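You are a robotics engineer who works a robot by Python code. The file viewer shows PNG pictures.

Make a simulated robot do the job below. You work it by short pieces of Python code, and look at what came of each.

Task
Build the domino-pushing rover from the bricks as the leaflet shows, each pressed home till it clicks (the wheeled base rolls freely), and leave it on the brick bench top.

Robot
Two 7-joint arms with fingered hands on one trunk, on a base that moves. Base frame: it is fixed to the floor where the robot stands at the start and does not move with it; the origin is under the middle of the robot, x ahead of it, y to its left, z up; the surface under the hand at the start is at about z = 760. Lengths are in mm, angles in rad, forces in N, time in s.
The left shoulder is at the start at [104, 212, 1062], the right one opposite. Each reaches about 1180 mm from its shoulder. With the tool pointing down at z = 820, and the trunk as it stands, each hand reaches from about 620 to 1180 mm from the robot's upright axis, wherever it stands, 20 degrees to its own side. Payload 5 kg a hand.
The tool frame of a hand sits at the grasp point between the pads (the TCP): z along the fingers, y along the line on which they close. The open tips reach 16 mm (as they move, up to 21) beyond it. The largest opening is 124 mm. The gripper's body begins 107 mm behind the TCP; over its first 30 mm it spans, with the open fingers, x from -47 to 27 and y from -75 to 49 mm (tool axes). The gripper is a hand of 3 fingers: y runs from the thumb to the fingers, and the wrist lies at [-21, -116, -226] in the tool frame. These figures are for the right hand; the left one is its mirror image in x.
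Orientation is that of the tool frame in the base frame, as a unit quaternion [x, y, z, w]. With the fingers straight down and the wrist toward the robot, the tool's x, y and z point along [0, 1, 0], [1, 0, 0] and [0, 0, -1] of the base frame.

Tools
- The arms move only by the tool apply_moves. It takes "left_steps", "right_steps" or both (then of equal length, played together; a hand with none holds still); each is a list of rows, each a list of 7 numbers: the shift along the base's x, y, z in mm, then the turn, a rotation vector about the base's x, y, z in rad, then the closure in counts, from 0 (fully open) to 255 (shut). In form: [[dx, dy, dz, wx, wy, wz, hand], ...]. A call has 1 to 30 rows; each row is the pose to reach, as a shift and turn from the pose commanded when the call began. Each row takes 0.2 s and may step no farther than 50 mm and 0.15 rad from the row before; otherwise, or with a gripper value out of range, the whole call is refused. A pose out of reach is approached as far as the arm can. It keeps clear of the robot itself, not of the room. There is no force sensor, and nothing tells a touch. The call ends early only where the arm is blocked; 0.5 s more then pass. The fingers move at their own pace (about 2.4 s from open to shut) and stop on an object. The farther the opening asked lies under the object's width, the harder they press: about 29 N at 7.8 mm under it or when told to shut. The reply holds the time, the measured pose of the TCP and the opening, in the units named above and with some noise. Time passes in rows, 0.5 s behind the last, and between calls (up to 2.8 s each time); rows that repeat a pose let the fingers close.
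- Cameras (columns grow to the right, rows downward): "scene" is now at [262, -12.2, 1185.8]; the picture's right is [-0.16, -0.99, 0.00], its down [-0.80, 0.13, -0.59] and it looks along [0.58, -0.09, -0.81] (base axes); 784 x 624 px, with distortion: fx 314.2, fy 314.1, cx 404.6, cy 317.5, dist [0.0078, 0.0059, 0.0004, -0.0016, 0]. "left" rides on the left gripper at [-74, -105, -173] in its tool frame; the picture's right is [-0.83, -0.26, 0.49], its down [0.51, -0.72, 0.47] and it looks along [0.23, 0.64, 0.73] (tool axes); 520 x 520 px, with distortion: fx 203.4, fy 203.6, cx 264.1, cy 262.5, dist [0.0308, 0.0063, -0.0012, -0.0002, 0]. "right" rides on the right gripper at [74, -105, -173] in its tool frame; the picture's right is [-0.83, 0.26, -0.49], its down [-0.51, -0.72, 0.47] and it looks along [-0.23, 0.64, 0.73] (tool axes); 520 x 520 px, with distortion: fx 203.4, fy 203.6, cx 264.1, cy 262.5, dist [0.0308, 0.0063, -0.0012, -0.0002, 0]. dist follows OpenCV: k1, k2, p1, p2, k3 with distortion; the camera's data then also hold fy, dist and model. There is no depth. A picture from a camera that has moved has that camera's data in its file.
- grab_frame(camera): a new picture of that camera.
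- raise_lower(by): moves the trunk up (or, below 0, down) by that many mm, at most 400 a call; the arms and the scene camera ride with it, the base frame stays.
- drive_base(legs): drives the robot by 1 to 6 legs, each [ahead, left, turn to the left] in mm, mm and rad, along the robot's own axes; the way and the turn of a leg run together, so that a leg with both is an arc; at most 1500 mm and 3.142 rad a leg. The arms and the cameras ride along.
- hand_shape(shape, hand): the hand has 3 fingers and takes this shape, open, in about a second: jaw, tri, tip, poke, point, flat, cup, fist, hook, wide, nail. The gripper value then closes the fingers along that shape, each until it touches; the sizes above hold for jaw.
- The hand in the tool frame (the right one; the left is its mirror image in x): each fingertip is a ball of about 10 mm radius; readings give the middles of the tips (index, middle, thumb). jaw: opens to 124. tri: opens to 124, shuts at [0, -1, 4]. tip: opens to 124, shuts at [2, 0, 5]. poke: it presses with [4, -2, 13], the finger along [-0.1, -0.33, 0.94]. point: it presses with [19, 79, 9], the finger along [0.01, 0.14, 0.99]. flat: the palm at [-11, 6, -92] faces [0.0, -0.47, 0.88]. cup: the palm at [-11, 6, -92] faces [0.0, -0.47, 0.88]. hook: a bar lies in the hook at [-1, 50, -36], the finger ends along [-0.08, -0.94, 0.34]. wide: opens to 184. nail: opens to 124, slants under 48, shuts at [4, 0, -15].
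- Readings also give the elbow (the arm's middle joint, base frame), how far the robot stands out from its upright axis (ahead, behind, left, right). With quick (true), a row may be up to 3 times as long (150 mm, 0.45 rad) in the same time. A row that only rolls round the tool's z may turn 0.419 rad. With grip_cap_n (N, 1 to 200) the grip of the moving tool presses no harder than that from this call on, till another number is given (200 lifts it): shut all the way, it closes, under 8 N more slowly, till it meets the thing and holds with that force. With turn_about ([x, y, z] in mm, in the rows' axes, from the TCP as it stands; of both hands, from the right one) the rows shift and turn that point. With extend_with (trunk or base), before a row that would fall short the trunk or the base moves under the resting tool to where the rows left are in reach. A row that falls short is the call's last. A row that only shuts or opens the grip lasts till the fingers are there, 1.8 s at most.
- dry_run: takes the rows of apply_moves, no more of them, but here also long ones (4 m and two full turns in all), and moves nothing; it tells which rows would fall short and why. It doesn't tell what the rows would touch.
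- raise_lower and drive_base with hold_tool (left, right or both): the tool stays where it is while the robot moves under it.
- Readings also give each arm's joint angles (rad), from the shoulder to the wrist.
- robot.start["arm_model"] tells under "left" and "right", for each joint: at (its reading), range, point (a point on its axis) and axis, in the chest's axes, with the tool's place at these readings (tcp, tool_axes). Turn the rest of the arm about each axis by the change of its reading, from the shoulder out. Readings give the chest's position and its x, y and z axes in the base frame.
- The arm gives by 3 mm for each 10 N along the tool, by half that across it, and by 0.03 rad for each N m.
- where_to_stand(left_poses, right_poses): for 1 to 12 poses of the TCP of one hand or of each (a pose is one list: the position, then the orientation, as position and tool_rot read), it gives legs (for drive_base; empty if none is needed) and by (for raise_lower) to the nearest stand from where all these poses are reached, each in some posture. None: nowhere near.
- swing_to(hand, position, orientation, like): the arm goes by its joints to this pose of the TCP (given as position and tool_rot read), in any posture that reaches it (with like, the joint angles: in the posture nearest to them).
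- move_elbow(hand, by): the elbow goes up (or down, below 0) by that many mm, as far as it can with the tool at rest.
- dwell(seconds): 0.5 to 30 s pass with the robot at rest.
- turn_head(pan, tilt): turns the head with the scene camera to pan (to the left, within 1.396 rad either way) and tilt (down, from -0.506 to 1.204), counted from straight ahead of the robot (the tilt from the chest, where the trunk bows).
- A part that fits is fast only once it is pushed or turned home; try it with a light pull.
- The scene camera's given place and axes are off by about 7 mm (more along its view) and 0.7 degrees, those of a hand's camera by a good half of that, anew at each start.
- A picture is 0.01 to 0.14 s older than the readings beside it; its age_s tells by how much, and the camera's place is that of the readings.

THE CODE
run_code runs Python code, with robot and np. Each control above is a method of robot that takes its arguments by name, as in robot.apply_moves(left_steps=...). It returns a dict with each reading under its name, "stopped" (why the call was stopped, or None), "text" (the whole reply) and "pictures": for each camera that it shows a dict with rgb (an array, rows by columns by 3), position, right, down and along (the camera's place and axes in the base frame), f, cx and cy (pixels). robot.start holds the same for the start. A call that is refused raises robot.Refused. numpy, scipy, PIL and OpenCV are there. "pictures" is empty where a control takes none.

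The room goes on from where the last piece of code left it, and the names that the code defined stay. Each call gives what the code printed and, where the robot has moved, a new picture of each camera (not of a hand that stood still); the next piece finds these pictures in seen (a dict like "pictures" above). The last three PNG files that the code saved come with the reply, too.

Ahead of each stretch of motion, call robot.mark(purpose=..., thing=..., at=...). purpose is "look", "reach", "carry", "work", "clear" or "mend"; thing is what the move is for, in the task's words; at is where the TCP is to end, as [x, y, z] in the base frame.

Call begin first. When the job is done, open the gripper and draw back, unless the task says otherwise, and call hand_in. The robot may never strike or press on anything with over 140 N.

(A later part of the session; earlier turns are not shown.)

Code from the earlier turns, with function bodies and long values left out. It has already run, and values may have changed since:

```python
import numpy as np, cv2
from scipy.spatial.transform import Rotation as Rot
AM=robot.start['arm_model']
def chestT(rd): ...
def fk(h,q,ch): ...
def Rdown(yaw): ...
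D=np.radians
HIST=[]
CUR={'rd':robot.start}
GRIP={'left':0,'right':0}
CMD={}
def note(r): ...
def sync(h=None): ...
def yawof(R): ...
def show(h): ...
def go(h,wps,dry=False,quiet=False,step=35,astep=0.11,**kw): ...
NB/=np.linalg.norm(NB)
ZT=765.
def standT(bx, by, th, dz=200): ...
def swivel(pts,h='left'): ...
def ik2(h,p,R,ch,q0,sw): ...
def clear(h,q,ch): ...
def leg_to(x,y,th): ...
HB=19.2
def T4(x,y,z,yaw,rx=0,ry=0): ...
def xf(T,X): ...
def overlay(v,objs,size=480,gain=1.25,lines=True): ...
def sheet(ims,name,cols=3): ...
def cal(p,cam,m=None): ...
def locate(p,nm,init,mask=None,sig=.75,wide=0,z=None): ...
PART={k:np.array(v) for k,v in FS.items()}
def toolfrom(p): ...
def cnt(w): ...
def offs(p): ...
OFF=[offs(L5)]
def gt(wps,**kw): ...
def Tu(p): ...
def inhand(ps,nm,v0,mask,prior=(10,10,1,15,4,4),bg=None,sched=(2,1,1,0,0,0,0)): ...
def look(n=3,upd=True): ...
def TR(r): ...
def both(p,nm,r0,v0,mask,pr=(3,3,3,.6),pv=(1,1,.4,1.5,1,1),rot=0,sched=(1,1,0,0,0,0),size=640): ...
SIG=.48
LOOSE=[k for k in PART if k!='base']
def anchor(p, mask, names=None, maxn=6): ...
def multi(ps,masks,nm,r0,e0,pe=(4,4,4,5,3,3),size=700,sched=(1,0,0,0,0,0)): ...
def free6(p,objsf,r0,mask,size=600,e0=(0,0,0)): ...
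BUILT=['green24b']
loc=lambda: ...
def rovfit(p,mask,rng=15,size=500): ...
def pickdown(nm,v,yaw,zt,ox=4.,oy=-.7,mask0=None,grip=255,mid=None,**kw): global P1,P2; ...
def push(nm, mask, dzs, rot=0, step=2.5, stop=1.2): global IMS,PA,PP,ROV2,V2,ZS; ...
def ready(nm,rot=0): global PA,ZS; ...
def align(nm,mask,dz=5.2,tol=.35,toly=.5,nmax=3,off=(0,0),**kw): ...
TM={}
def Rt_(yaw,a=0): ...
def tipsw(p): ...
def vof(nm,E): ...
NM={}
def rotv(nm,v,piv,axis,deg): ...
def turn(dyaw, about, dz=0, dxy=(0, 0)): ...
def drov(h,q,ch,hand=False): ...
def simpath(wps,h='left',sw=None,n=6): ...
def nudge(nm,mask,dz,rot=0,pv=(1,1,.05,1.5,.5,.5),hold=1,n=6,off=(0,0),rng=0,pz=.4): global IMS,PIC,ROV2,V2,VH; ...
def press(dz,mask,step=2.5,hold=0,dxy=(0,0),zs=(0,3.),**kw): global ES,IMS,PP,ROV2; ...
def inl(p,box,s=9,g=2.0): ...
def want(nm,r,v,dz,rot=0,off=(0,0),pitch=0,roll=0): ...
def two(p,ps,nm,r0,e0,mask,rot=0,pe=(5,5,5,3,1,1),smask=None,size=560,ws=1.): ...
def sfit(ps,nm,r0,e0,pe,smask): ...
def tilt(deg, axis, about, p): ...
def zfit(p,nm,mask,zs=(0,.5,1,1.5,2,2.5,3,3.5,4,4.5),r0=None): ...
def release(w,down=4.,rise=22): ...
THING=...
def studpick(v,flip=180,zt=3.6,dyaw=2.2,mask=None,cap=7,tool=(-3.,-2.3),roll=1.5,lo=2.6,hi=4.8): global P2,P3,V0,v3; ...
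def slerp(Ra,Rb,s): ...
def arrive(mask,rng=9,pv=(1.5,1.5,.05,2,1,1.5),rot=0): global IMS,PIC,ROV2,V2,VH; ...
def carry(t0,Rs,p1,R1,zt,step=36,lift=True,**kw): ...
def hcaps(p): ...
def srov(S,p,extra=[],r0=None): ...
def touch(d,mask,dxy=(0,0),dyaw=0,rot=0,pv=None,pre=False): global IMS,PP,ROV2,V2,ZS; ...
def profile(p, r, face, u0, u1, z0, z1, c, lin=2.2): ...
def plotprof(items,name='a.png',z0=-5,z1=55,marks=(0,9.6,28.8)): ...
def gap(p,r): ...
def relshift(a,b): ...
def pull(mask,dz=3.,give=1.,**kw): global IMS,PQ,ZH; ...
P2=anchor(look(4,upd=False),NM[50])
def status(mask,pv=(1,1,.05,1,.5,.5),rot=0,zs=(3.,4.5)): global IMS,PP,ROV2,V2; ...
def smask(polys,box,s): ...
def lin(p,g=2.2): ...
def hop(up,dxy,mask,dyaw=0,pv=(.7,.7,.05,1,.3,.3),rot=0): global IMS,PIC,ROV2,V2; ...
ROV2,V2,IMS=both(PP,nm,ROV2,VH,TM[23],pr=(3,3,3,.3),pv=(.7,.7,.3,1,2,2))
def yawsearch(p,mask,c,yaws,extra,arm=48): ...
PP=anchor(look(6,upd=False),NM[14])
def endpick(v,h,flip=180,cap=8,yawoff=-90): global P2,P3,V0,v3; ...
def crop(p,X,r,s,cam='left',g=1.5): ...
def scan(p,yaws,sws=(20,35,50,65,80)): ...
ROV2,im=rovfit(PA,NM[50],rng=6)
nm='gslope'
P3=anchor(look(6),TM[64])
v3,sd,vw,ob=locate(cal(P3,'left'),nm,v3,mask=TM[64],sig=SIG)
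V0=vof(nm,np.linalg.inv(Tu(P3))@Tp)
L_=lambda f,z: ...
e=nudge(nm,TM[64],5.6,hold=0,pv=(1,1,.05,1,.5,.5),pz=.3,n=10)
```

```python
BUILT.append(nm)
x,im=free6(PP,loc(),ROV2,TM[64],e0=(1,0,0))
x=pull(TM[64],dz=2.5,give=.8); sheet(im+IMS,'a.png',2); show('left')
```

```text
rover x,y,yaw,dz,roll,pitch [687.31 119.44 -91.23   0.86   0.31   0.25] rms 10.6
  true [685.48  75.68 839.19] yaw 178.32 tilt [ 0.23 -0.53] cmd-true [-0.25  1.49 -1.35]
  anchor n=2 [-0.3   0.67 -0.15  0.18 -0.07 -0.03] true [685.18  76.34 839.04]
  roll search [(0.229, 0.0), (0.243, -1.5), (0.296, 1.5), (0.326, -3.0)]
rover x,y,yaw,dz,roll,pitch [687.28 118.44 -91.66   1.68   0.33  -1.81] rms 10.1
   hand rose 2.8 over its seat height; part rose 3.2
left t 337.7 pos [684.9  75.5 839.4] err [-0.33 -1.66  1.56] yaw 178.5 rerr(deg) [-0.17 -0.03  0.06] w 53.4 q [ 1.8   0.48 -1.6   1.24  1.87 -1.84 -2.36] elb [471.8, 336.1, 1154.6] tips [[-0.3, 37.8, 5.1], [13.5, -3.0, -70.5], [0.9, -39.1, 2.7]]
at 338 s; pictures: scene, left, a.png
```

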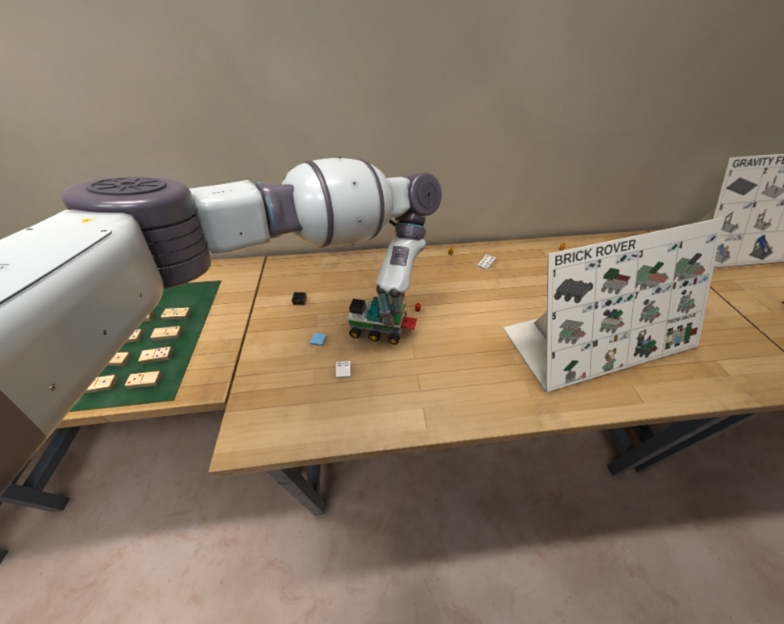

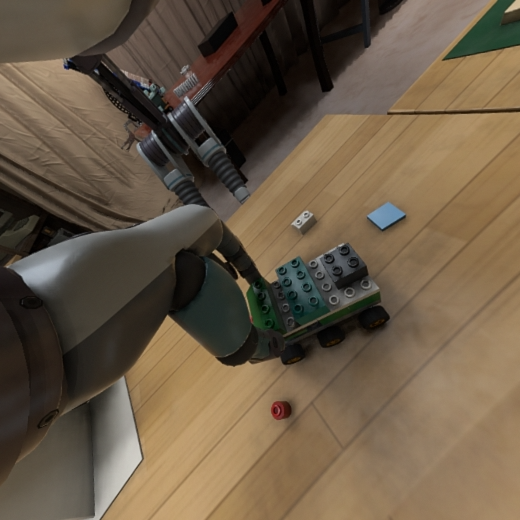

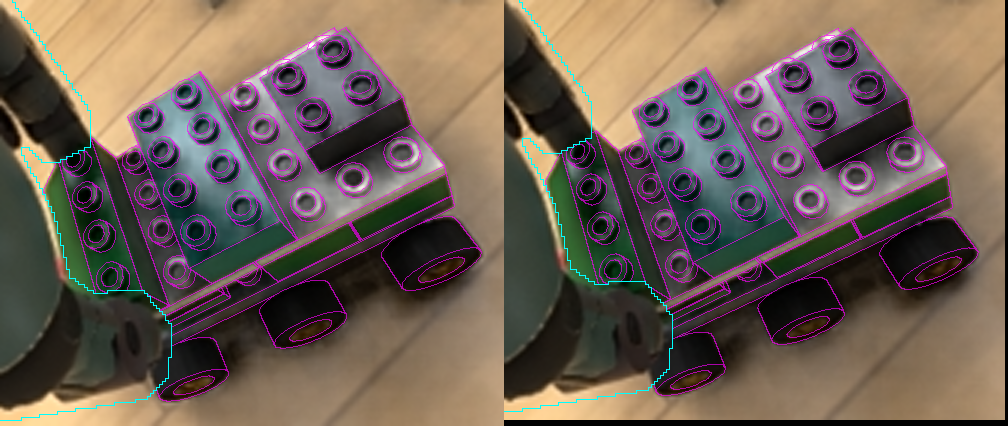

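```python
last=None
for r in HIST:
    b=tuple(np.round(r['robot x, y, heading'],2))
    if last is None or np.abs(np.array(b)-last)[:2].max()>8: print(r['t'],b,np.round(r['left_position']),np.round(r['left_elbow']),r['left_joint angles']); last=np.array(b)
print(chestT(CUR['rd']), standT(-32,-58,0))
print({k:np.round(PART[k],1).tolist() for k in LOOSE})
def reach(st,p,yaw,sw,q0=np.array([1.3,.7,-.9,1.7,1.,-1.3,0.])):
    ch=standT(*st); q=q0.copy(); p=np.array(p,float)
    q,ok=ik2('left',p,Rdown(D(-40)+st[2]),ch,q,sw)
    for y in np.linspace(-40+np.degrees(st[2]),yaw,5): q,ok=ik2('left',p,Rdown(D(y)),ch,q,sw)
    return ok,np.round(q,2),int(swivel(fk('left',q,ch)[2])),np.round(clear('left',q,ch)+(drov('left',q,ch),))
F=(145,-59,-.45)
for lab,p,yaws in [('grey',(998,-379,776),(30,-60,-150)),('gpl2',(995,-467,763),(7,-83)),('y2',(1127,-385,776),(-30,-60)),('w24',(1008,-145,763),(-23,-113)),('y1',(1031,-31,776),(0,-30)),('rov',(687,167,870),(-1,-91)),('blue',(619,255,760),(1,-89)),('blk',(737,354,776),(10,-80)),('cyl',(768,32,776),(-30,-90)),('wsl',(546,165,776),(-75,-165,15))]:
    for y in yaws: print(lab,y,*reach(F,p,y,80))
```

```text
1.5 (np.float64(0.0), np.float64(-0.7), np.float64(-0.0)) [ 825.  130. 1013.] [528. 371. 901.] [1.792, 0.377, -0.511, 1.787, 0.606, -2.011, 0.618]
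8.4 (np.float64(141.7), np.float64(-56.0), np.float64(-0.44)) [ 941. -298. 1016.] [705. 113. 999.] [1.346, 0.443, -0.611, 1.758, 0.506, -1.696, 0.635]
19.1 (np.float64(-32.2), np.float64(-57.7), np.float64(-0.01)) [884. 110. 856.] [390. 342. 984.] [1.3, 0.457, -0.625, 1.321, 0.799, -1.201, -0.035]
(array([[ 0.9 ,  0.01,  0.44],
       [-0.01,  1.  , -0.  ],
       [-0.44,  0.  ,  0.9 ]]), array([  18.7,  -58.6, 1260.7])) (array([[ 0.9 ,  0.  ,  0.44],
       [ 0.  ,  1.  ,  0.  ],
       [-0.44,  0.  ,  0.9 ]]), array([  18.4,  -58. , 1262.3]))
{'wslope': [545.6, 164.8, 194.5], 'blue': [619.3, 255.0, 0.9], 'black22': [737.0, 353.6, 10.3], 'redcyl': [768.5, 31.7, -9.7], 'y1': [1031.4, -31.4, -6.2], 'w24': [1007.8, -145.4, 66.6], 'y2': [1126.8, -384.5, 33.5], 'grey22': [998.5, -379.2, 30.2], 'greenpl2': [995.0, -467.1, 7.4]}
grey 30 True [ 1.66  0.26 -1.48  1.09  0.63 -1.58  1.87] 80 [-25.  94. 179. 187.]
grey -60 True [ 1.61  0.52 -1.4   1.21  1.16 -0.77  0.14] 80 [ 58. 114. 178. 177.]
grey -150 False [ 1.74  0.13 -1.45  0.36  2.   -1.57 -2.  ] 82 [ 58.  24. 196. 242.]
gpl2 7 True [ 1.66  0.16 -1.5   0.96  0.61 -1.31  1.55] 80 [-56. 122. 170. 201.]
gpl2 -83 True [ 1.66  0.26 -1.43  0.79  1.67 -0.8  -0.65] 79 [ 57. 103. 172. 191.]
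y2 -30 True [ 1.68  0.3  -1.41  0.76  0.98 -0.78  0.54] 80 [ 94. -13. 184. 196.]
y2 -60 True [ 1.71  0.24 -1.42  0.5   1.67 -0.74 -0.5 ] 81 [122.  -1. 185. 214.]
w24 -23 True [ 1.37  0.88 -1.2   1.61  0.66 -0.98  0.91] 79 [126.  23. 161. 109.]
w24 -113 True [ 1.52  0.73 -1.23  1.05  1.9  -1.22 -1.41] 79 [209. -56. 169. 177.]
y1 0 True [ 1.26  0.99 -1.06  1.66  0.57 -1.16  1.2 ] 79 [203. -43. 171. 113.]
y1 -30 True [ 1.18  1.03 -0.94  1.6   0.87 -0.87  0.52] 79 [234. -28. 170. 121.]
rov -1 False [ 2.69  2.13 -2.54  2.48  0.6  -1.24  1.  ] 80 [324. 196. 230. 197.]
rov -91 True [ 2.71  2.06 -2.42  2.22  1.71 -1.17 -0.96] 80 [318. 190. 243. 215.]
blue 1 False [ 2.29  2.54 -2.41  2.19 -1.79  0.4   2.97] 100 [545. 260. 126. 255.]
blue -89 True [ 2.63  2.35 -2.44  2.13 -1.52  1.22  1.89] 80 [433. 232. 155. 181.]
blk 10 True [ 2.6   2.38 -2.42  2.21  0.55 -1.01  0.79] 79 [469. 119. 164. 183.]
blk -80 True [ 2.72  2.2  -2.38  1.81  1.76 -1.24 -1.3 ] 80 [522. 106. 170. 274.]
cyl -30 True [ 0.21  1.15 -0.2   2.27  0.53 -1.01  0.77] 79 [236. 203. 164. 102.]
cyl -90 True [ 0.39  1.17 -0.24  2.01  1.51 -0.98 -0.77] 80 [210. 155. 167. 109.]
wsl -75 True [ 2.53  2.47 -2.52  2.43  1.32 -1.03 -0.83] 81 [358. 355. 166. 174.]
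wsl -165 True [ 2.3   1.6  -2.53  2.28  1.77 -1.21 -1.92] 111 [341. 240. 185. 103.]
wsl 15 False [ 2.43  2.54 -2.54  2.48  0.48 -0.99  0.95] 86 [428. 292. 170. 199.]
at 338 s; pictures: none, as the robot has not moved
```

```python
import time
print(CUR['rd']['right_position'],CUR['rd']['right_elbow'],[ (k,CUR['rd'][k]) for k in CUR['rd'] if 'out' in k or 'stand' in k])
RG=np.array(AM['left']['range'])
def sc(st,p,yaw,sws):
    best=None
    for sw in sws:
        ok,q,s,c=reach(st,p,yaw,sw); m=np.minimum(q-RG[:,0],RG[:,1]-q).min()
        v=min(c[0],c[3],m*400) if ok else -999
        if best is None or v>best[0]: best=(v,s,c[0],round(m,2))
    return best
t_=time.time()
for st in [(-32,-58,0),(40,-58,-.2),(80,-58,-.2),(100,-58,-.1),(60,0,-.3),(100,0,-.4),(100,-120,-.1),(140,-120,-.2),(140,-180,-.1),(160,-180,0),(170,-250,0)]:
    o=[sc(st,(998,-379,776),-60,(80,105)),sc(st,(995,-467,763),-83,(80,105)),sc(st,(1127,-385,776),-45,(80,105)),sc(st,(687,167,870),-1,(50,75)),sc(st,(686,120,845),-1,(50,75))]
    print(st,'n=%d'%(st[0]*NB[0]+st[1]*NB[1]),[tuple(int(x) if i<3 else float(x) for i,x in enumerate(a)) for a in o])
print(time.time()-t_)
```

```text
[657.6, -756.6, 1038.6] [48.4, -746.0, 1182.0] [("left joints allow a turn about the tool's z of", [0.698, -5.061]), ('stands out', [898.0, 260.0, 482.0, 794.0])]
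(-32, -58, 0) n=-48 [(-999, -109, -24, 0.03), (-999, -114, -19, 0.03), (-999, -104, -25, 0.03), (205, 49, 323, 0.51), (187, 49, 280, 0.53)]
(40, -58, -0.2) n=20 [(-999, -104, -25, 0.08), (-999, -115, -80, 0.03), (-999, -100, -25, 0.03), (97, 49, 323, 0.24), (101, 49, 280, 0.25)]
(80, -58, -0.2) n=58 [(28, 104, 28, 0.38), (-999, -113, -49, 0.06), (-999, -98, 2, 0.03), (61, 49, 323, 0.15), (65, 49, 280, 0.16)]
(100, -58, -0.1) n=77 [(25, 104, 25, 0.25), (-999, -109, -42, 0.03), (-999, -99, 1, 0.03), (57, 49, 323, 0.14), (65, 49, 280, 0.16)]
(60, 0, -0.3) n=57 [(-999, -131, -5, 0.05), (-999, -114, -61, 0.03), (-999, -96, -1, 0.03), (57, 49, 323, 0.14), (69, 49, 280, 0.17)]
(100, 0, -0.4) n=95 [(58, 105, 58, 0.63), (-999, -113, -15, 0.07), (-999, -94, 39, 0.03), (-999, 102, 322, 0.03), (17, 49, 280, 0.04)]
(100, -120, -0.1) n=58 [(37, 104, 37, 0.42), (-999, -115, -39, 0.03), (-999, -100, 4, 0.03), (69, 49, 323, 0.17), (69, 49, 280, 0.17)]
(140, -120, -0.2) n=97 [(58, 79, 58, 0.68), (33, 104, 33, 0.36), (-999, -21, 49, 0.13), (10, 98, 323, 0.03), (21, 49, 280, 0.05)]
(140, -180, -0.1) n=78 [(58, 104, 58, 0.62), (29, 104, 29, 0.35), (34, -43, 34, 0.12), (14, 99, 323, 0.04), (49, 49, 280, 0.12)]
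(160, -180, 0) n=97 [(58, 104, 58, 0.51), (27, 104, 27, 0.22), (-999, -104, 35, 0.08), (53, 49, 323, 0.13), (45, 49, 280, 0.11)]
(170, -250, 0) n=86 [(58, 104, 58, 0.64), (41, 104, 41, 0.42), (89, 104, 89, 0.41), (34, 97, 323, 0.09), (65, 50, 280, 0.16)]
10.991178512573242
at 338 s; pictures: none, as the robot has not moved
```

```python
N=(-32,-58,0.); F=(142,-57,-.44)
def Tst(st): return T4(st[0],st[1],0,st[2])
def ride(p,R,a,b):
    T=Tst(b)@np.linalg.inv(Tst(a)); return xf(T,p),T[:3,:3]@R
def simst(st,q,p,R,wps,sw,n=5,lab=''):
    ch=standT(*st); q=np.array(q,float)
    for w in wps:
        p1=p if w[0] is None else np.array(w[0],float);R1=R if w[1] is None else w[1];rv=Rot.from_matrix(R1@R.T).as_rotvec();cl=[];oks=[]
        for t in np.arange(1,n+1)/n:
            q,ok=ik2('left',p+(p1-p)*t,Rot.from_rotvec(rv*t).as_matrix()@R,ch,q,sw);cl.append(clear('left',q,ch)+(drov('left',q,ch),));oks.append(ok)
        print('  ',lab,np.round(p1),all(oks),np.round(q,2),'sw %.0f'%swivel(fk('left',q,ch)[2]),'leaf/wall/bench/rover',np.round(np.min(cl,0)));p,R=p1,R1
    return q,p,R
def simdrive(q,a,b):
    cl=[]
    for t in np.linspace(0,1,9):
        ch=standT(*(np.array(a)*(1-t)+np.array(b)*t)); cl.append(clear('left',q,ch)+(drov('left',q,ch,True),))
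    print('   drive: min',np.round(np.min(cl,0)),'end',np.round(cl[-1]))
g=PART['grey22']; Rg=Rt_(g[2]-90+2.2,1.5); pF=np.array([g[0]-8,g[1]+15,850]); pN,RN=ride(pF,Rg,F,N); print(pN,yawof(RN))
for sw in (70,90):
    q,p,R=simst(N,CUR['rd']['left_joint angles'],*CMD['left'],[((685,76,875),None),((740,62,878),Rdown(D(-130))),((820,45,865),Rdown(D(-60))),(pN,RN)],sw)
    simdrive(q,N,F)
    q,p,R=simst(F,q,pF,Rg,[((g[0],g[1],800),None),((g[0],g[1],775),None),((g[0]-8,g[1]+15,850),None),((930,-180,900),Rdown(D(-70))),((780,40,900),Rdown(D(-85))),((688,167,890),Rdown(D(-89))),((688,167,855),None)],sw)
```

```text
[866.51  25.47 850.  ] -32.40788101080257
    [685.  76. 875.] True [ 1.74  0.47 -1.41  1.27  1.79 -1.97 -2.31] sw 80 leaf/wall/bench/rover [229. 174. 235. 153.]
    [740.  62. 878.] True [ 1.62  0.5  -1.16  1.16  1.81 -1.68 -1.63] sw 69 leaf/wall/bench/rover [219. 119. 244. 162.]
    [820.  45. 865.] True [ 1.57  0.61 -1.16  1.36  1.45 -1.02 -0.46] sw 71 leaf/wall/bench/rover [209. 119. 233. 162.]
    [867.  25. 850.] True [ 1.57  0.56 -1.21  1.36  1.05 -0.93  0.2 ] sw 72 leaf/wall/bench/rover [216. 114. 219. 141.]
   drive: min [ 61. 101. 219.  94.] end [ 61. 119. 219. 170.]
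    [ 998. -379.  800.] True [ 1.53  0.5  -1.23  1.25  1.04 -0.86  0.16] sw 72 leaf/wall/bench/rover [ 61. 120. 181. 150.]
    [ 998. -379.  775.] True [ 1.51  0.48 -1.23  1.21  1.03 -0.82  0.15] sw 72 leaf/wall/bench/rover [ 53. 123. 162. 140.]
    [ 990. -364.  850.] True [ 1.57  0.56 -1.21  1.36  1.05 -0.93  0.2 ] sw 72 leaf/wall/bench/rover [ 57. 119. 173. 146.]
    [ 930. -180.  900.] True [ 1.37  0.9  -0.93  1.73  1.27 -1.07 -0.12] sw 70 leaf/wall/bench/rover [ 71. 103. 222. 163.]
    [780.  40. 900.] True [ 0.41  1.14  0.02  2.11  1.53 -1.22 -0.58] sw 70 leaf/wall/bench/rover [148. 113. 226. 165.]
    [688. 167. 890.] True [-0.2   0.97  0.66  2.23  1.64 -1.36 -0.88] sw 69 leaf/wall/bench/rover [214. 159. 209. 186.]
    [688. 167. 855.] True [-0.21  0.95  0.6   2.2   1.6  -1.32 -0.92] sw 70 leaf/wall/bench/rover [315. 193. 201. 202.]
    [685.  76. 875.] True [ 1.84  0.48 -1.59  1.27  1.9  -1.88 -2.33] sw 89 leaf/wall/bench/rover [229. 174. 249. 166.]
    [740.  62. 878.] True [ 1.82  0.54 -1.54  1.16  2.08 -1.5  -1.7 ] sw 88 leaf/wall/bench/rover [219. 119. 271. 189.]
    [820.  45. 865.] True [ 1.81  0.65 -1.57  1.36  1.7  -0.81 -0.46] sw 90 leaf/wall/bench/rover [209. 119. 264. 193.]
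    [867.  25. 850.] True [ 1.79  0.59 -1.59  1.36  1.21 -0.74  0.32] sw 90 leaf/wall/bench/rover [216. 114. 250. 171.]
   drive: min [ 61. 101. 250.  94.] end [ 61. 110. 250. 245.]
    [ 998. -379.  800.] True [ 1.74  0.53 -1.6   1.25  1.21 -0.68  0.28] sw 90 leaf/wall/bench/rover [ 61. 111. 206. 221.]
    [ 998. -379.  775.] True [ 1.71  0.51 -1.61  1.21  1.2  -0.65  0.27] sw 90 leaf/wall/bench/rover [ 53. 114. 181. 207.]
    [ 990. -364.  850.] True [ 1.79  0.59 -1.59  1.36  1.21 -0.74  0.32] sw 90 leaf/wall/bench/rover [ 57. 111. 196. 215.]
    [ 930. -180.  900.] True [ 1.78  0.99 -1.51  1.73  1.44 -0.8  -0.05] sw 90 leaf/wall/bench/rover [ 71.  92. 259. 228.]
    [780.  40. 900.] True [ 0.59  1.44 -0.36  2.11  1.69 -0.89 -0.6 ] sw 90 leaf/wall/bench/rover [148. 102. 292. 215.]
    [688. 167. 890.] True [ 2.45  1.94 -2.23  2.23  1.8  -1.03 -0.93] sw 90 leaf/wall/bench/rover [214. 159. 279. 227.]
    [688. 167. 855.] True [ 2.52  1.95 -2.36  2.2   1.76 -0.99 -0.96] sw 91 leaf/wall/bench/rover [315. 192. 255. 202.]
at 338 s; pictures: none, as the robot has not moved
```

```python
p0,R0=CMD['left']; t0=toolfrom(PQ)[0]; robot.mark(purpose='clear',thing=THING[nm],at=[float(x) for x in t0+[0,0,36]])
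go('left',[(p0+[0,0,-3.6],None,None,1.9),(None,None,cnt(50)),(None,None,cnt(60)),(None,None,cnt(78)),(p0+[0,0,10],None,None,8),(p0+[0,0,36],None,None,14)],quiet=True)
PA=anchor(look(5),TM[80]); OFF[0]=offs(PA); ROV2,im=rovfit(PA,TM[80],rng=6)
for n_ in ('gslope','teal','dg22'): zfit(PA,n_,TM[80],zs=(-1,-.5,0,.5,1,1.5,2,2.5,3))
sheet(im,'a.png')
note(robot.hand_shape(shape='nail',hand='left')); GRIP['left']=0
nm='grey22'; robot.mark(purpose='reach',thing=THING[nm],at=[float(g[0]),float(g[1]),ZT+16.4])
OFF[0]=(np.array([0,.5,-1.]),np.eye(3))
gt([((740,62,880),Rdown(D(-130)),cnt(85)),((820,45,868),Rdown(D(-62)),cnt(40)),(pN,RN,cnt(28))],astep=.14,grip_cap_n=7)
print(swivel(fk('left',np.array(CUR['rd']['left_joint angles']),chestT(CUR['rd']))[2])); simdrive(np.array(CUR['rd']['left_joint angles']),N,F)
```

```text
true [684.84  74.99 874.15] yaw 178.34 tilt [ 0.3  -0.42] cmd-true [ 0.39  2.17 -0.31]
  anchor n=2 [-0.75  0.2   0.02  0.15  0.15  0.23] true [684.09  75.2  874.17]
  roll search [(0.234, 0.0), (0.257, -3.0), (0.368, 3.0), (0.383, -6.0)]
rover [687.54 120.43 -91.34  -0.47] rms 10.2
   zfit [0.28 0.26 0.26 0.28 0.31 0.35 0.39 0.42 0.46] -> -0.23
   zfit [0.34 0.31 0.3  0.3  0.32 0.36 0.39 0.42 0.44] -> 0.11
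   zfit [0.34 0.32 0.3  0.3  0.31 0.34 0.38 0.41 0.44] -> 0.29
left t 346.4 pos [864.8  26.1 851.7] err [-1.71  0.13  2.7 ] yaw -32.3 rerr(deg) [-0.18  0.2   0.15] w 31.3 q [ 1.98  0.58 -1.9   1.37  1.35 -0.58  0.41] elb [460.5, 382.2, 1222.5] tips [[-4.0, 24.0, -15.7], [12.7, -3.9, -57.0], [-3.4, -27.1, -16.9]]
104.9972971900061
   drive: min [ 65.  99. 259.  93.] end [ 65. 106. 259. 270.]
at 346 s; pictures: scene, left, a.png
```

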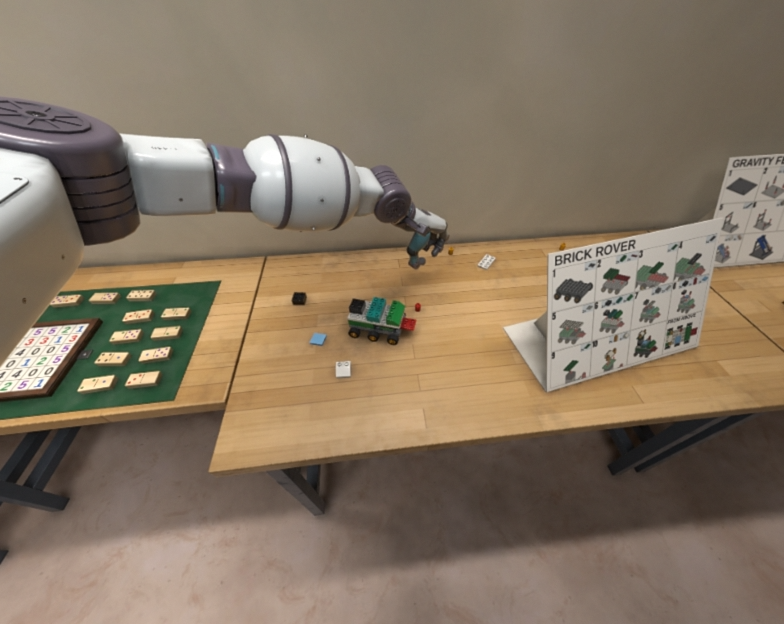

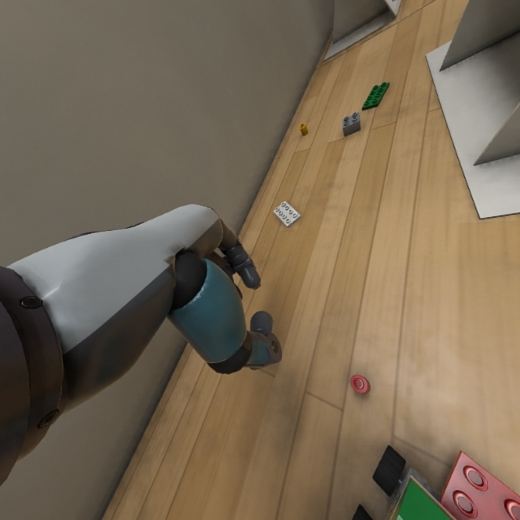

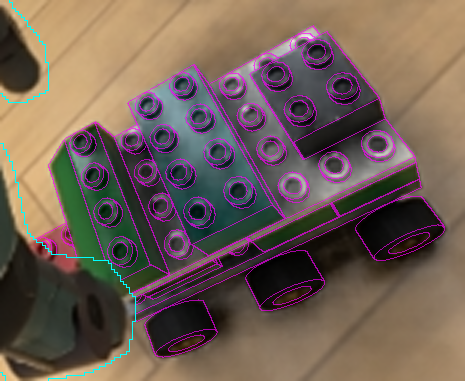

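```python
PB=anchor(look(6,upd=False),NM[30]); ims=[]
for p_,mk_ in ((PB,NM[30]),(PA,TM[80]),(PQ,TM[64])):
    a=locate(cal(p_,'left'),'redcyl',PART['redcyl'],mask=mk_,sig=SIG); print(a[0],a[2].rms); ims+=[overlay(a[2],a[3],300,1.5),overlay(a[2],a[3],300,1.5,lines=False)]
sheet(ims,'b.png',6)
r=note(robot.drive_base(legs=[leg_to(*F)])); sync(); print(CUR['rd']['robot x, y, heading']); show('left')
P1=anchor(look(5),NM[30]); OFF[0]=offs(P1)
v,sd,vw,ob=locate(cal(P1,'left'),nm,PART[nm],mask=NM[30],sig=SIG); print(v,sd,PART[nm]); sheet([overlay(vw,ob,gain=1.6)],'a.png')
```

```text
true [865.19  25.88 851.43] yaw -32.26 tilt [ 1.02 -0.99] cmd-true [ 1.31  0.09 -2.43]
  anchor n=2 [-0.05 -0.23  0.01  0.01  0.   -0.11] true [865.14  25.66 851.44]
[768.31  32.77 -10.51] 11.157397
[768.46  31.7  -13.17] 9.029335
[768.01  31.2    7.63] 8.35877
[145.1, -59.6, -0.434]
left t 348.5 pos [ 995.1 -350.7  850.7] err [0. 0. 0.] yaw -56.8 rerr(deg) [0. 0. 0.] w 28.6 q [ 1.98  0.58 -1.9   1.37  1.34 -0.58  0.41] elb [774.5, 141.0, 1224.0] tips [[-4.0, 24.0, -15.7], [12.7, -3.9, -57.0], [-3.4, -25.1, -15.4]]
  true [ 995.76 -350.44  850.48] yaw -56.70 tilt [ 0.67 -1.18] cmd-true [-0.66 -0.26  0.22]
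  anchor n=2 [-0.41 -0.01 -0.23  0.09  0.1  -0.14] true [ 995.35 -350.45  850.24]
[ 998.47 -379.13   28.89] [0.05 0.05 0.23] [ 998.48 -379.19   30.18]
at 348 s; pictures: scene, right, left, b.png, a.png
```

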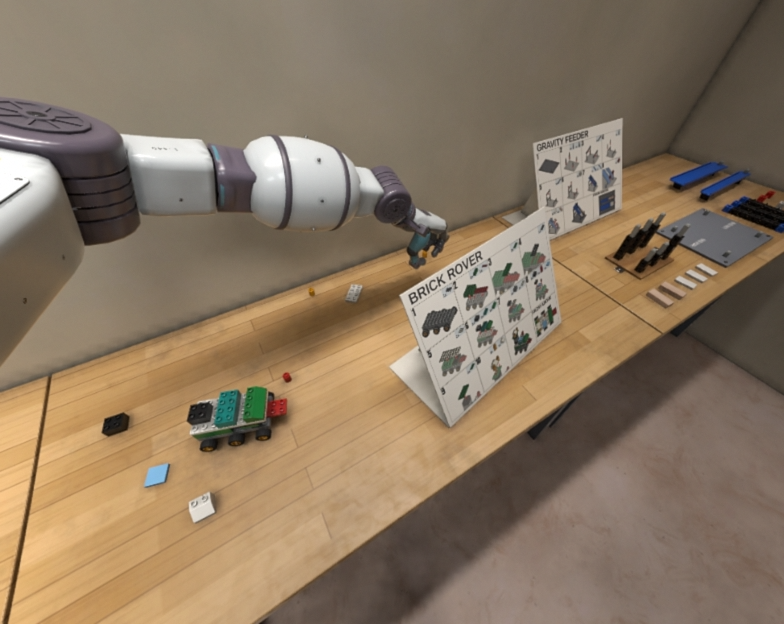

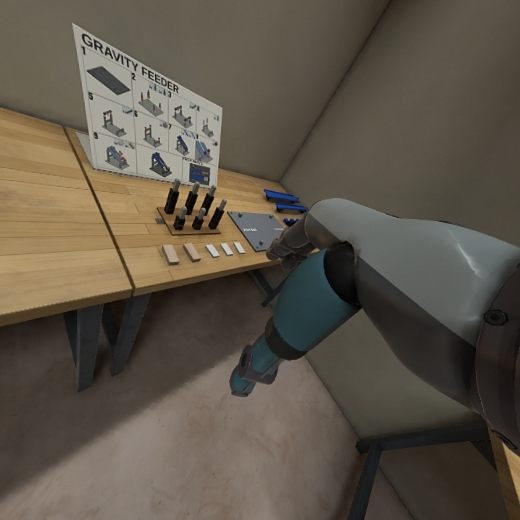

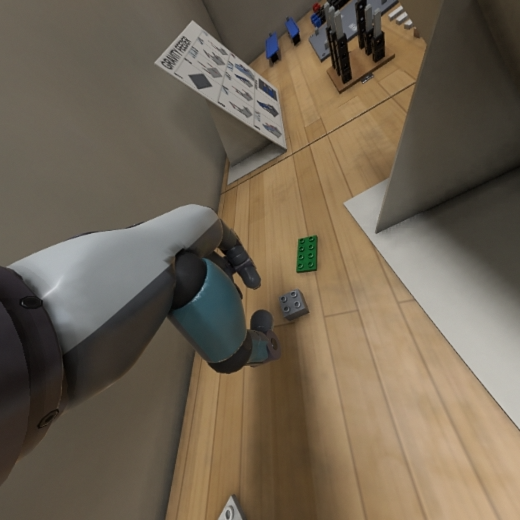

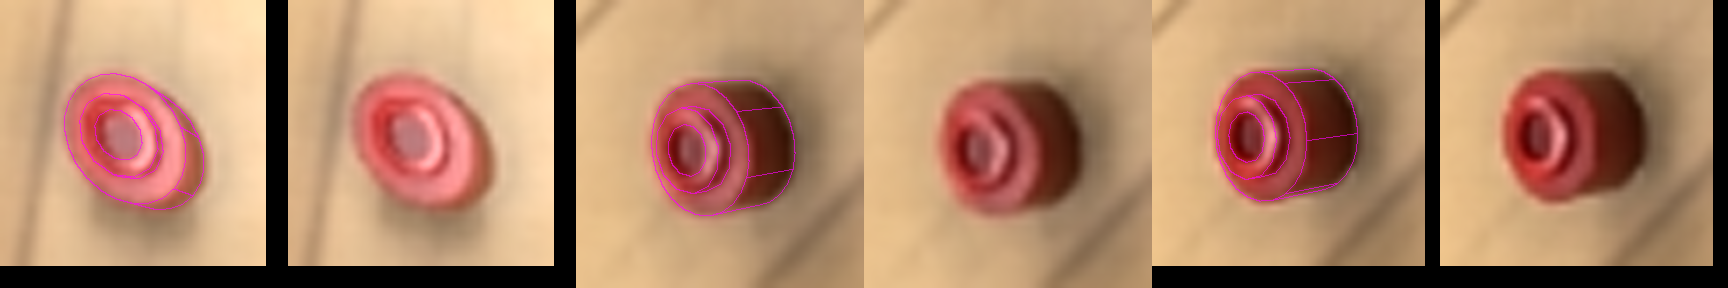

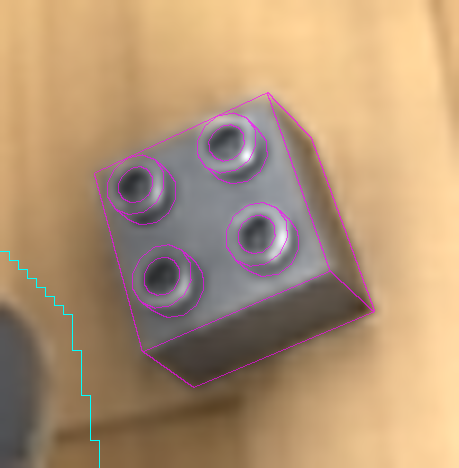

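```python
PART['redcyl']=np.array([768.3,31.9,0.]); LOOSE.remove(nm)
def crosspick(v,h,flip,w=23,cap=7,hover=10,via=None):
    global P1,P2,P3,V0,v3
    def aim(v): R=Rt_(v[2]-flip+2.2,1.5); return R,v[:2]-(R@np.array([-3.2,-2.1,-5]))[:2]
    R,xy=aim(v); zt=ZT+h-2.9
    if hover:
        gt((via or [])+[(np.r_[xy,zt+hover+14],R,cnt(w),26),(np.r_[xy,zt+hover],R,None,14)],quiet=True); P1=anchor(look(4),NM[25]); OFF[0]=offs(P1)
        v,sd,vw,ob=locate(cal(P1,'left'),nm,v,mask=NM[25],sig=SIG); R,xy=aim(v); print(v,xf(np.linalg.inv(T4(v[0],v[1],ZT+h,D(v[2]-flip))),tipsw(P1)))
    gt([(np.r_[xy,zt],R,None,5.5)],quiet=True); P2=anchor(look(4),NM[25]); OFF[0]=offs(P2); z=toolfrom(P2)[0][2]-ZT-h
    v2,sd,vw,ob=locate(cal(P2,'left'),nm,v,mask=NM[25],sig=SIG); T_=xf(np.linalg.inv(T4(v2[0],v2[1],ZT+h,D(v2[2]-flip))),tipsw(P2)); print('z',z,T_)
    if not(-4.2<z<-1.7 and abs(T_[:,0].mean())<2.2 and abs(T_[:,1].mean())<2.2): print('not closing'); return [overlay(vw,ob,gain=1.6)]
    go('left',[(None,None,255),(None,None,None),(None,None,None)],grip_cap_n=cap); P3=anchor(look(5),NM[14]); OFF[0]=offs(P3)
    v3,sd,vw,ob=locate(cal(P3,'left'),nm,v2,mask=NM[14],sig=SIG); print(v3,sd)
    V0=vof(nm,np.linalg.inv(Tu(P3))@T4(v3[0],v3[1],ZT,D(v3[2]-flip))); print('V0',V0); return [overlay(vw,ob,gain=1.6)]
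sheet(crosspick(v,HB,90),'a.png')
```

```text
true [1003.03 -379.83  787.46] yaw -59.12 tilt [ 0.88 -1.19] cmd-true [-0.92  0.18 -1.83]
  anchor n=1 [-0.67  0.6  -0.9   0.23  0.02 -0.17] true [1002.36 -379.23  786.55]
[ 998.53 -379.3    29.25] [[ 21.45  -0.9   23.87]
 [-20.22  -1.09  25.71]]
  true [1002.6  -379.68  774.11] yaw -58.51 tilt [ 0.88 -1.15] cmd-true [-0.43 -0.27  0.14]
  anchor n=1 [-0.17 -0.01 -0.1   0.02  0.   -0.04] true [1002.43 -379.69  774.02]
z -4.060673760086797 [[ 24.45  -1.07  11.37]
 [-20.23   0.9   11.65]]
left t 352.3 pos [1002.5 -379.8  774.3] err [0.33 0.15 0.05] yaw -58.4 rerr(deg) [ 0.12 -0.47 -0.04] w 16.7 q [ 1.87  0.48 -1.89  1.2   1.38 -0.5   0.3 ] elb [766.0, 94.2, 1173.1] tips [[-4.8, 17.5, -15.2], [12.7, -5.0, -67.4], [-2.2, -19.9, -16.7]]
  true [1002.59 -379.54  774.18] yaw -58.51 tilt [ 1.   -1.23] cmd-true [-0.42 -0.41  0.08]
  anchor n=1 [-0.21  0.11 -0.22  0.06  0.   -0.06] true [1002.38 -379.43  773.96]
[ 999.26 -379.58   29.65] [0.09 0.09 0.33]
V0 [ -1.65  -2.76 -15.03  -1.84  -0.21   1.56]
at 352 s; pictures: scene, left, a.png
```

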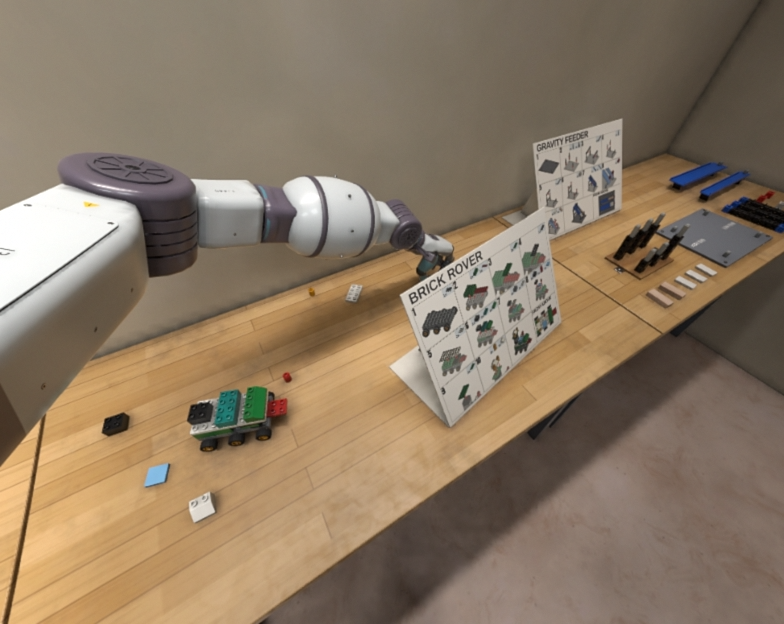

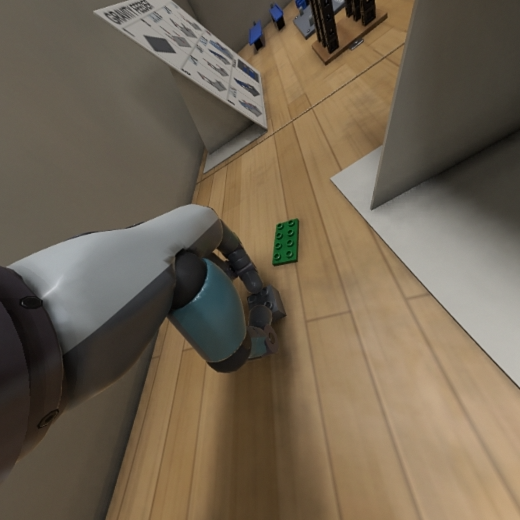

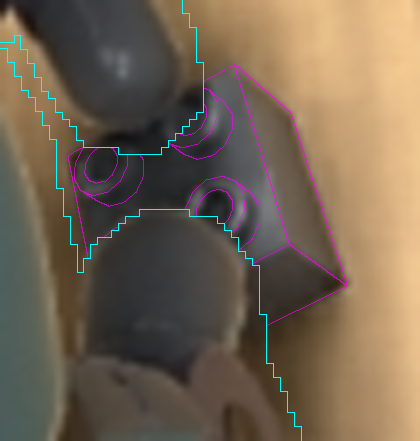

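```python
p1,R1=want(nm,ROV2,V0,10); print(p1,yawof(R1)); robot.mark(purpose='carry',thing=THING[nm],at=[float(x) for x in p1-[0,0,10]])
p0,R0=CMD['left']; r=go('left',[(p0+[0,0,20],None,None,10)]); P4=anchor(look(5),NM[14]); OFF[0]=offs(P4)
VH,ims=inhand([P4],nm,V0,NM[14],prior=(3,3,.1,4,4,4)); sheet(ims,'b.png',2)
t0,Rs=toolfrom(P4); p1,R1=want(nm,ROV2,VH,10)
W=[((990,-350,835),None,None,26),((930,-180,885),Rdown(D(-68)),None,42),((790,30,892),Rdown(D(-82)),None,44),((705,145,890),R1,None,34),(p1+[0,0,14],R1,None,16),(p1,R1,None,9)]
simpath(W); r=gt(W,dry=True)
```

```text
[691.41 166.95 860.7 ] -89.5034802282921
left t 353.2 pos [1002.6 -379.8  795.6] err [0.43 0.15 1.35] yaw -58.7 rerr(deg) [ 0.09 -0.36 -0.29] w 16.7 q [ 1.9   0.49 -1.9   1.23  1.38 -0.52  0.31] elb [770.2, 101.8, 1188.1] tips [[-4.8, 17.5, -15.2], [12.9, -3.1, -71.0], [-2.2, -19.9, -16.7]]
  true [1002.83 -379.74  795.06] yaw -58.64 tilt [ 0.96 -1.23] cmd-true [-0.65 -0.21 -0.81]
  anchor n=1 [-0.59 -0.08 -0.26  0.06  0.04 -0.14] true [1002.24 -379.82  794.8 ]
inhand grey22 [ -1.75  -2.94 -15.04  -2.67  -2.51   2.01] +- [0.16 0.09 0.1  0.38 0.5  0.68] rms [7.4]
  sim [ 990. -350.  835.] True [ 1.97  0.58 -1.9   1.37  1.36 -0.56  0.37] sw 105 leaf/wall/bench/rover [ 67. 104. 207. 248.]
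  sim [ 930. -180.  885.] True [ 2.06  0.96 -1.92  1.73  1.51 -0.61  0.04] sw 104 leaf/wall/bench/rover [ 75.  91. 249. 243.]
  sim [790.  30. 892.] True [ 2.44  1.46 -2.33  2.1   1.77 -0.66 -0.56] sw 103 leaf/wall/bench/rover [145.  98. 295. 230.]
  sim [705. 145. 890.] True [ 1.73  1.81 -1.68  2.23  1.96 -0.72 -1.02] sw 105 leaf/wall/bench/rover [204. 157. 295. 222.]
  sim [691.4  166.92 874.84] True [ 1.85  1.85 -1.83  2.23  1.95 -0.74 -1.08] sw 105 leaf/wall/bench/rover [298. 192. 280. 221.]
  sim [691.4  166.92 860.84] True [ 1.85  1.84 -1.85  2.21  1.95 -0.71 -1.1 ] sw 106 leaf/wall/bench/rover [320. 197. 266. 208.]
22 every row is in reach
left fingertips at the last pose, as now bent (base frame): [[686.0, 151.0, 876.0], [701.0, 173.0, 932.0], [687.0, 188.0, 877.0]]
at 353 s; pictures: scene, left, b.png
```

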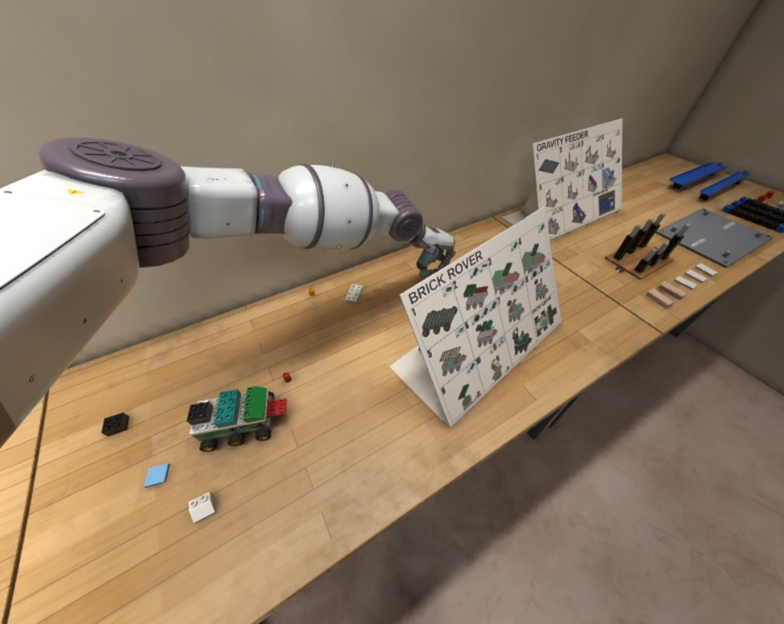

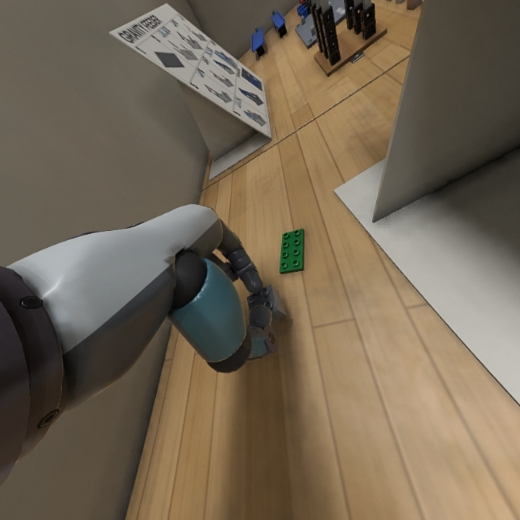

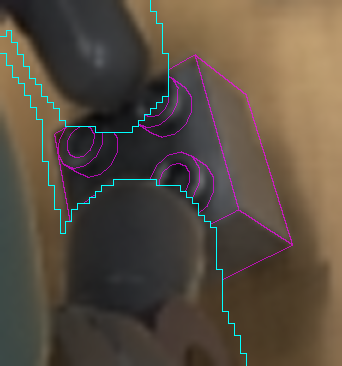

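```python
VH=np.r_[(VH[:4]+V0[:4])/2,-1,1.7]; p1,R1=want(nm,ROV2,VH,11); W[-1]=(p1,R1,None,9); W[-2]=(p1+[0,0,14],R1,None,16); W[-3]=(W[-3][0],R1,None,34)
OFF[0]=(np.array([0,0.3,-.8]),np.eye(3)); gt(W)
arrive(NM[14],rng=6,pv=(1,1,.05,2,2,2))
```

```text
left t 358.0 pos [692.4 168.7 860.9] err [ 0.96  1.47 -0.05] yaw -89.0 rerr(deg) [-0.03 -0.02  0.12] w 15.9 q [ 2.04  1.85 -2.    2.2   1.92 -0.79 -1.07] elb [403.9, 573.5, 1236.0] tips [[-6.1, 16.6, -13.9], [12.2, -3.7, -65.6], [-2.8, -20.4, -17.4]]
  true [692.67 168.23 860.93] yaw -89.04 tilt [ 1.03 -1.67] cmd-true [-1.22 -1.    0.03]
  anchor n=2 [-1.19 -0.63 -0.64 -0.16  0.02  0.46] true [691.48 167.6  860.28]
  roll search [(0.15, 0.0), (0.173, -3.0), (0.25, -6.0), (0.288, 3.0)]
rover [687.63 120.36 -91.48  -1.02] +- [0.03 0.06 0.04 0.08] hand [ -2.02  -3.31 -15.05  -4.96  -3.26   3.69] +- [0.12 0.05 0.05 0.34 0.38 0.59] rms 9.0
  REL(x,y,z,yaw,rx,ry) [-1.36 -1.05 10.07 -2.49 -2.38  1.84]
at 358 s; pictures: scene, left, a.png
```

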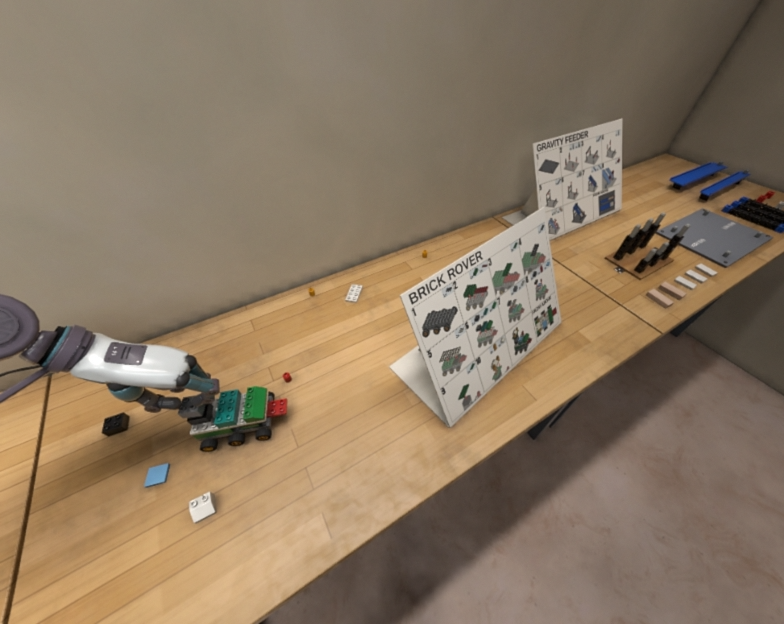

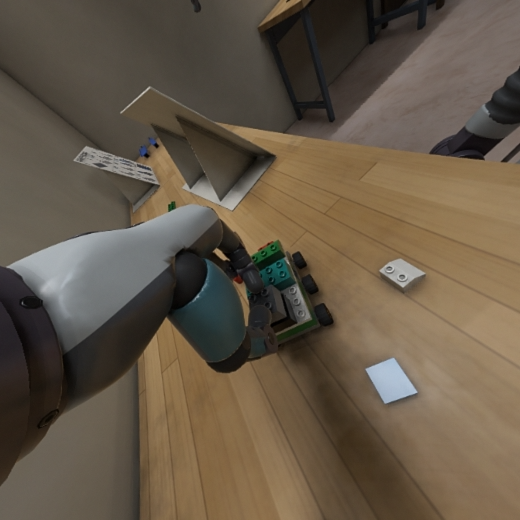

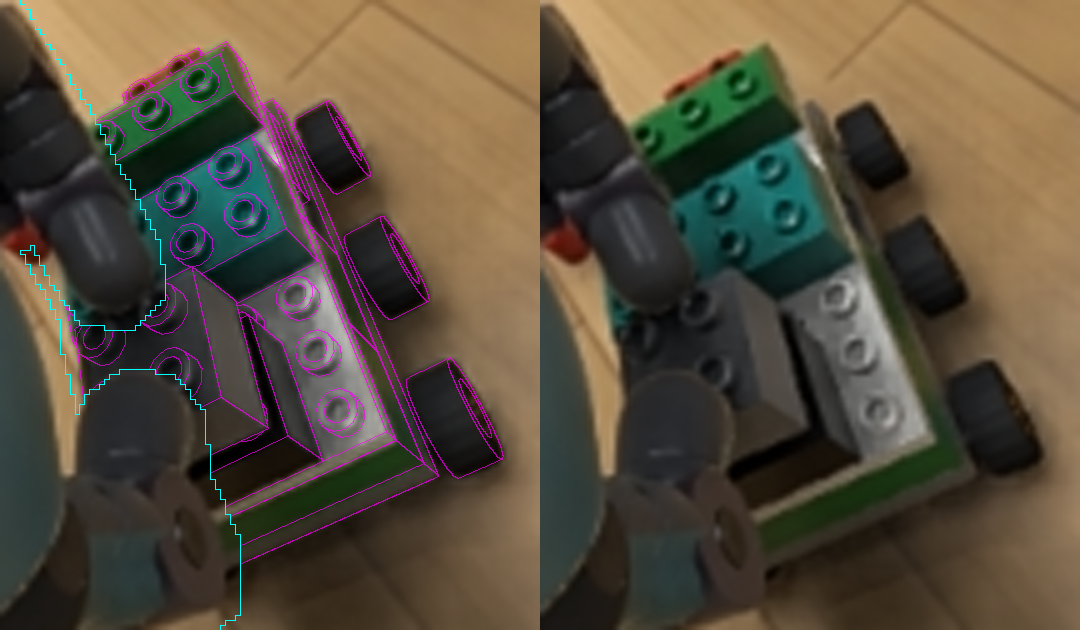

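```python
PIC=anchor(look(10),NM[14]); OFF[0]=offs(PIC)
ROV2,V2,IMS=both(PIC,nm,ROV2,V2,NM[14],pr=(3,3,3,.6),pv=(1,1,.05,3,3,3),sched=(1,0,0,0,0,0))
VH=V2.copy()
e=nudge(nm,NM[14],6.0,hold=1,pv=(1,1,.05,1.5,1.5,1.5),pz=.6,n=10); print(e); sheet(IMS,'a.png',2); show('left')
```

```text
true [692.67 168.23 860.93] yaw -89.04 tilt [ 1.03 -1.67] cmd-true [-1.22 -1.    0.03]
  anchor n=2 [-1.19 -0.63 -0.64 -0.16  0.02  0.47] true [691.48 167.6  860.28]
rover [687.63 120.35 -91.47  -1.04] +- [0.03 0.06 0.04 0.08] hand [ -2.02  -3.31 -15.06  -5.07  -3.33   3.86] +- [0.11 0.06 0.05 0.34 0.37 0.59] rms 9.3
  REL(x,y,z,yaw,rx,ry) [-1.4  -1.06 10.07 -2.6  -2.46  2.  ]
  true [693.86 167.53 857.45] yaw -86.43 tilt [ 3.49 -3.42] cmd-true [-1.96 -1.02 -0.36]
  anchor n=2 [-1.97 -0.2  -0.89 -0.09  0.04  0.46] true [691.9  167.34 856.55]
rover [687.67 120.31 -91.49  -0.92] +- [0.03 0.06 0.03 0.08] hand [ -2.01  -3.36 -15.07  -5.08  -2.99   3.13] +- [0.09 0.05 0.05 0.25 0.3  0.39] rms 8.8
  REL(x,y,z,yaw,rx,ry) [-0.41 -0.12  6.02  0.1   0.32 -0.49]
[-0.44 -0.13  6.02  0.1   0.22 -0.32]
left t 358.7 pos [694.3 167.4 858. ] err [2.39 0.89 0.91] yaw -86.4 rerr(deg) [0.2  0.13 0.17] w 15.8 q [ 2.04  1.88 -2.02  2.21  1.91 -0.71 -1.08] elb [386.5, 573.3, 1236.3] tips [[-6.1, 16.6, -13.9], [12.2, -3.7, -65.6], [-2.8, -20.4, -17.4]]
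at 359 s; pictures: scene, left, a.png
```

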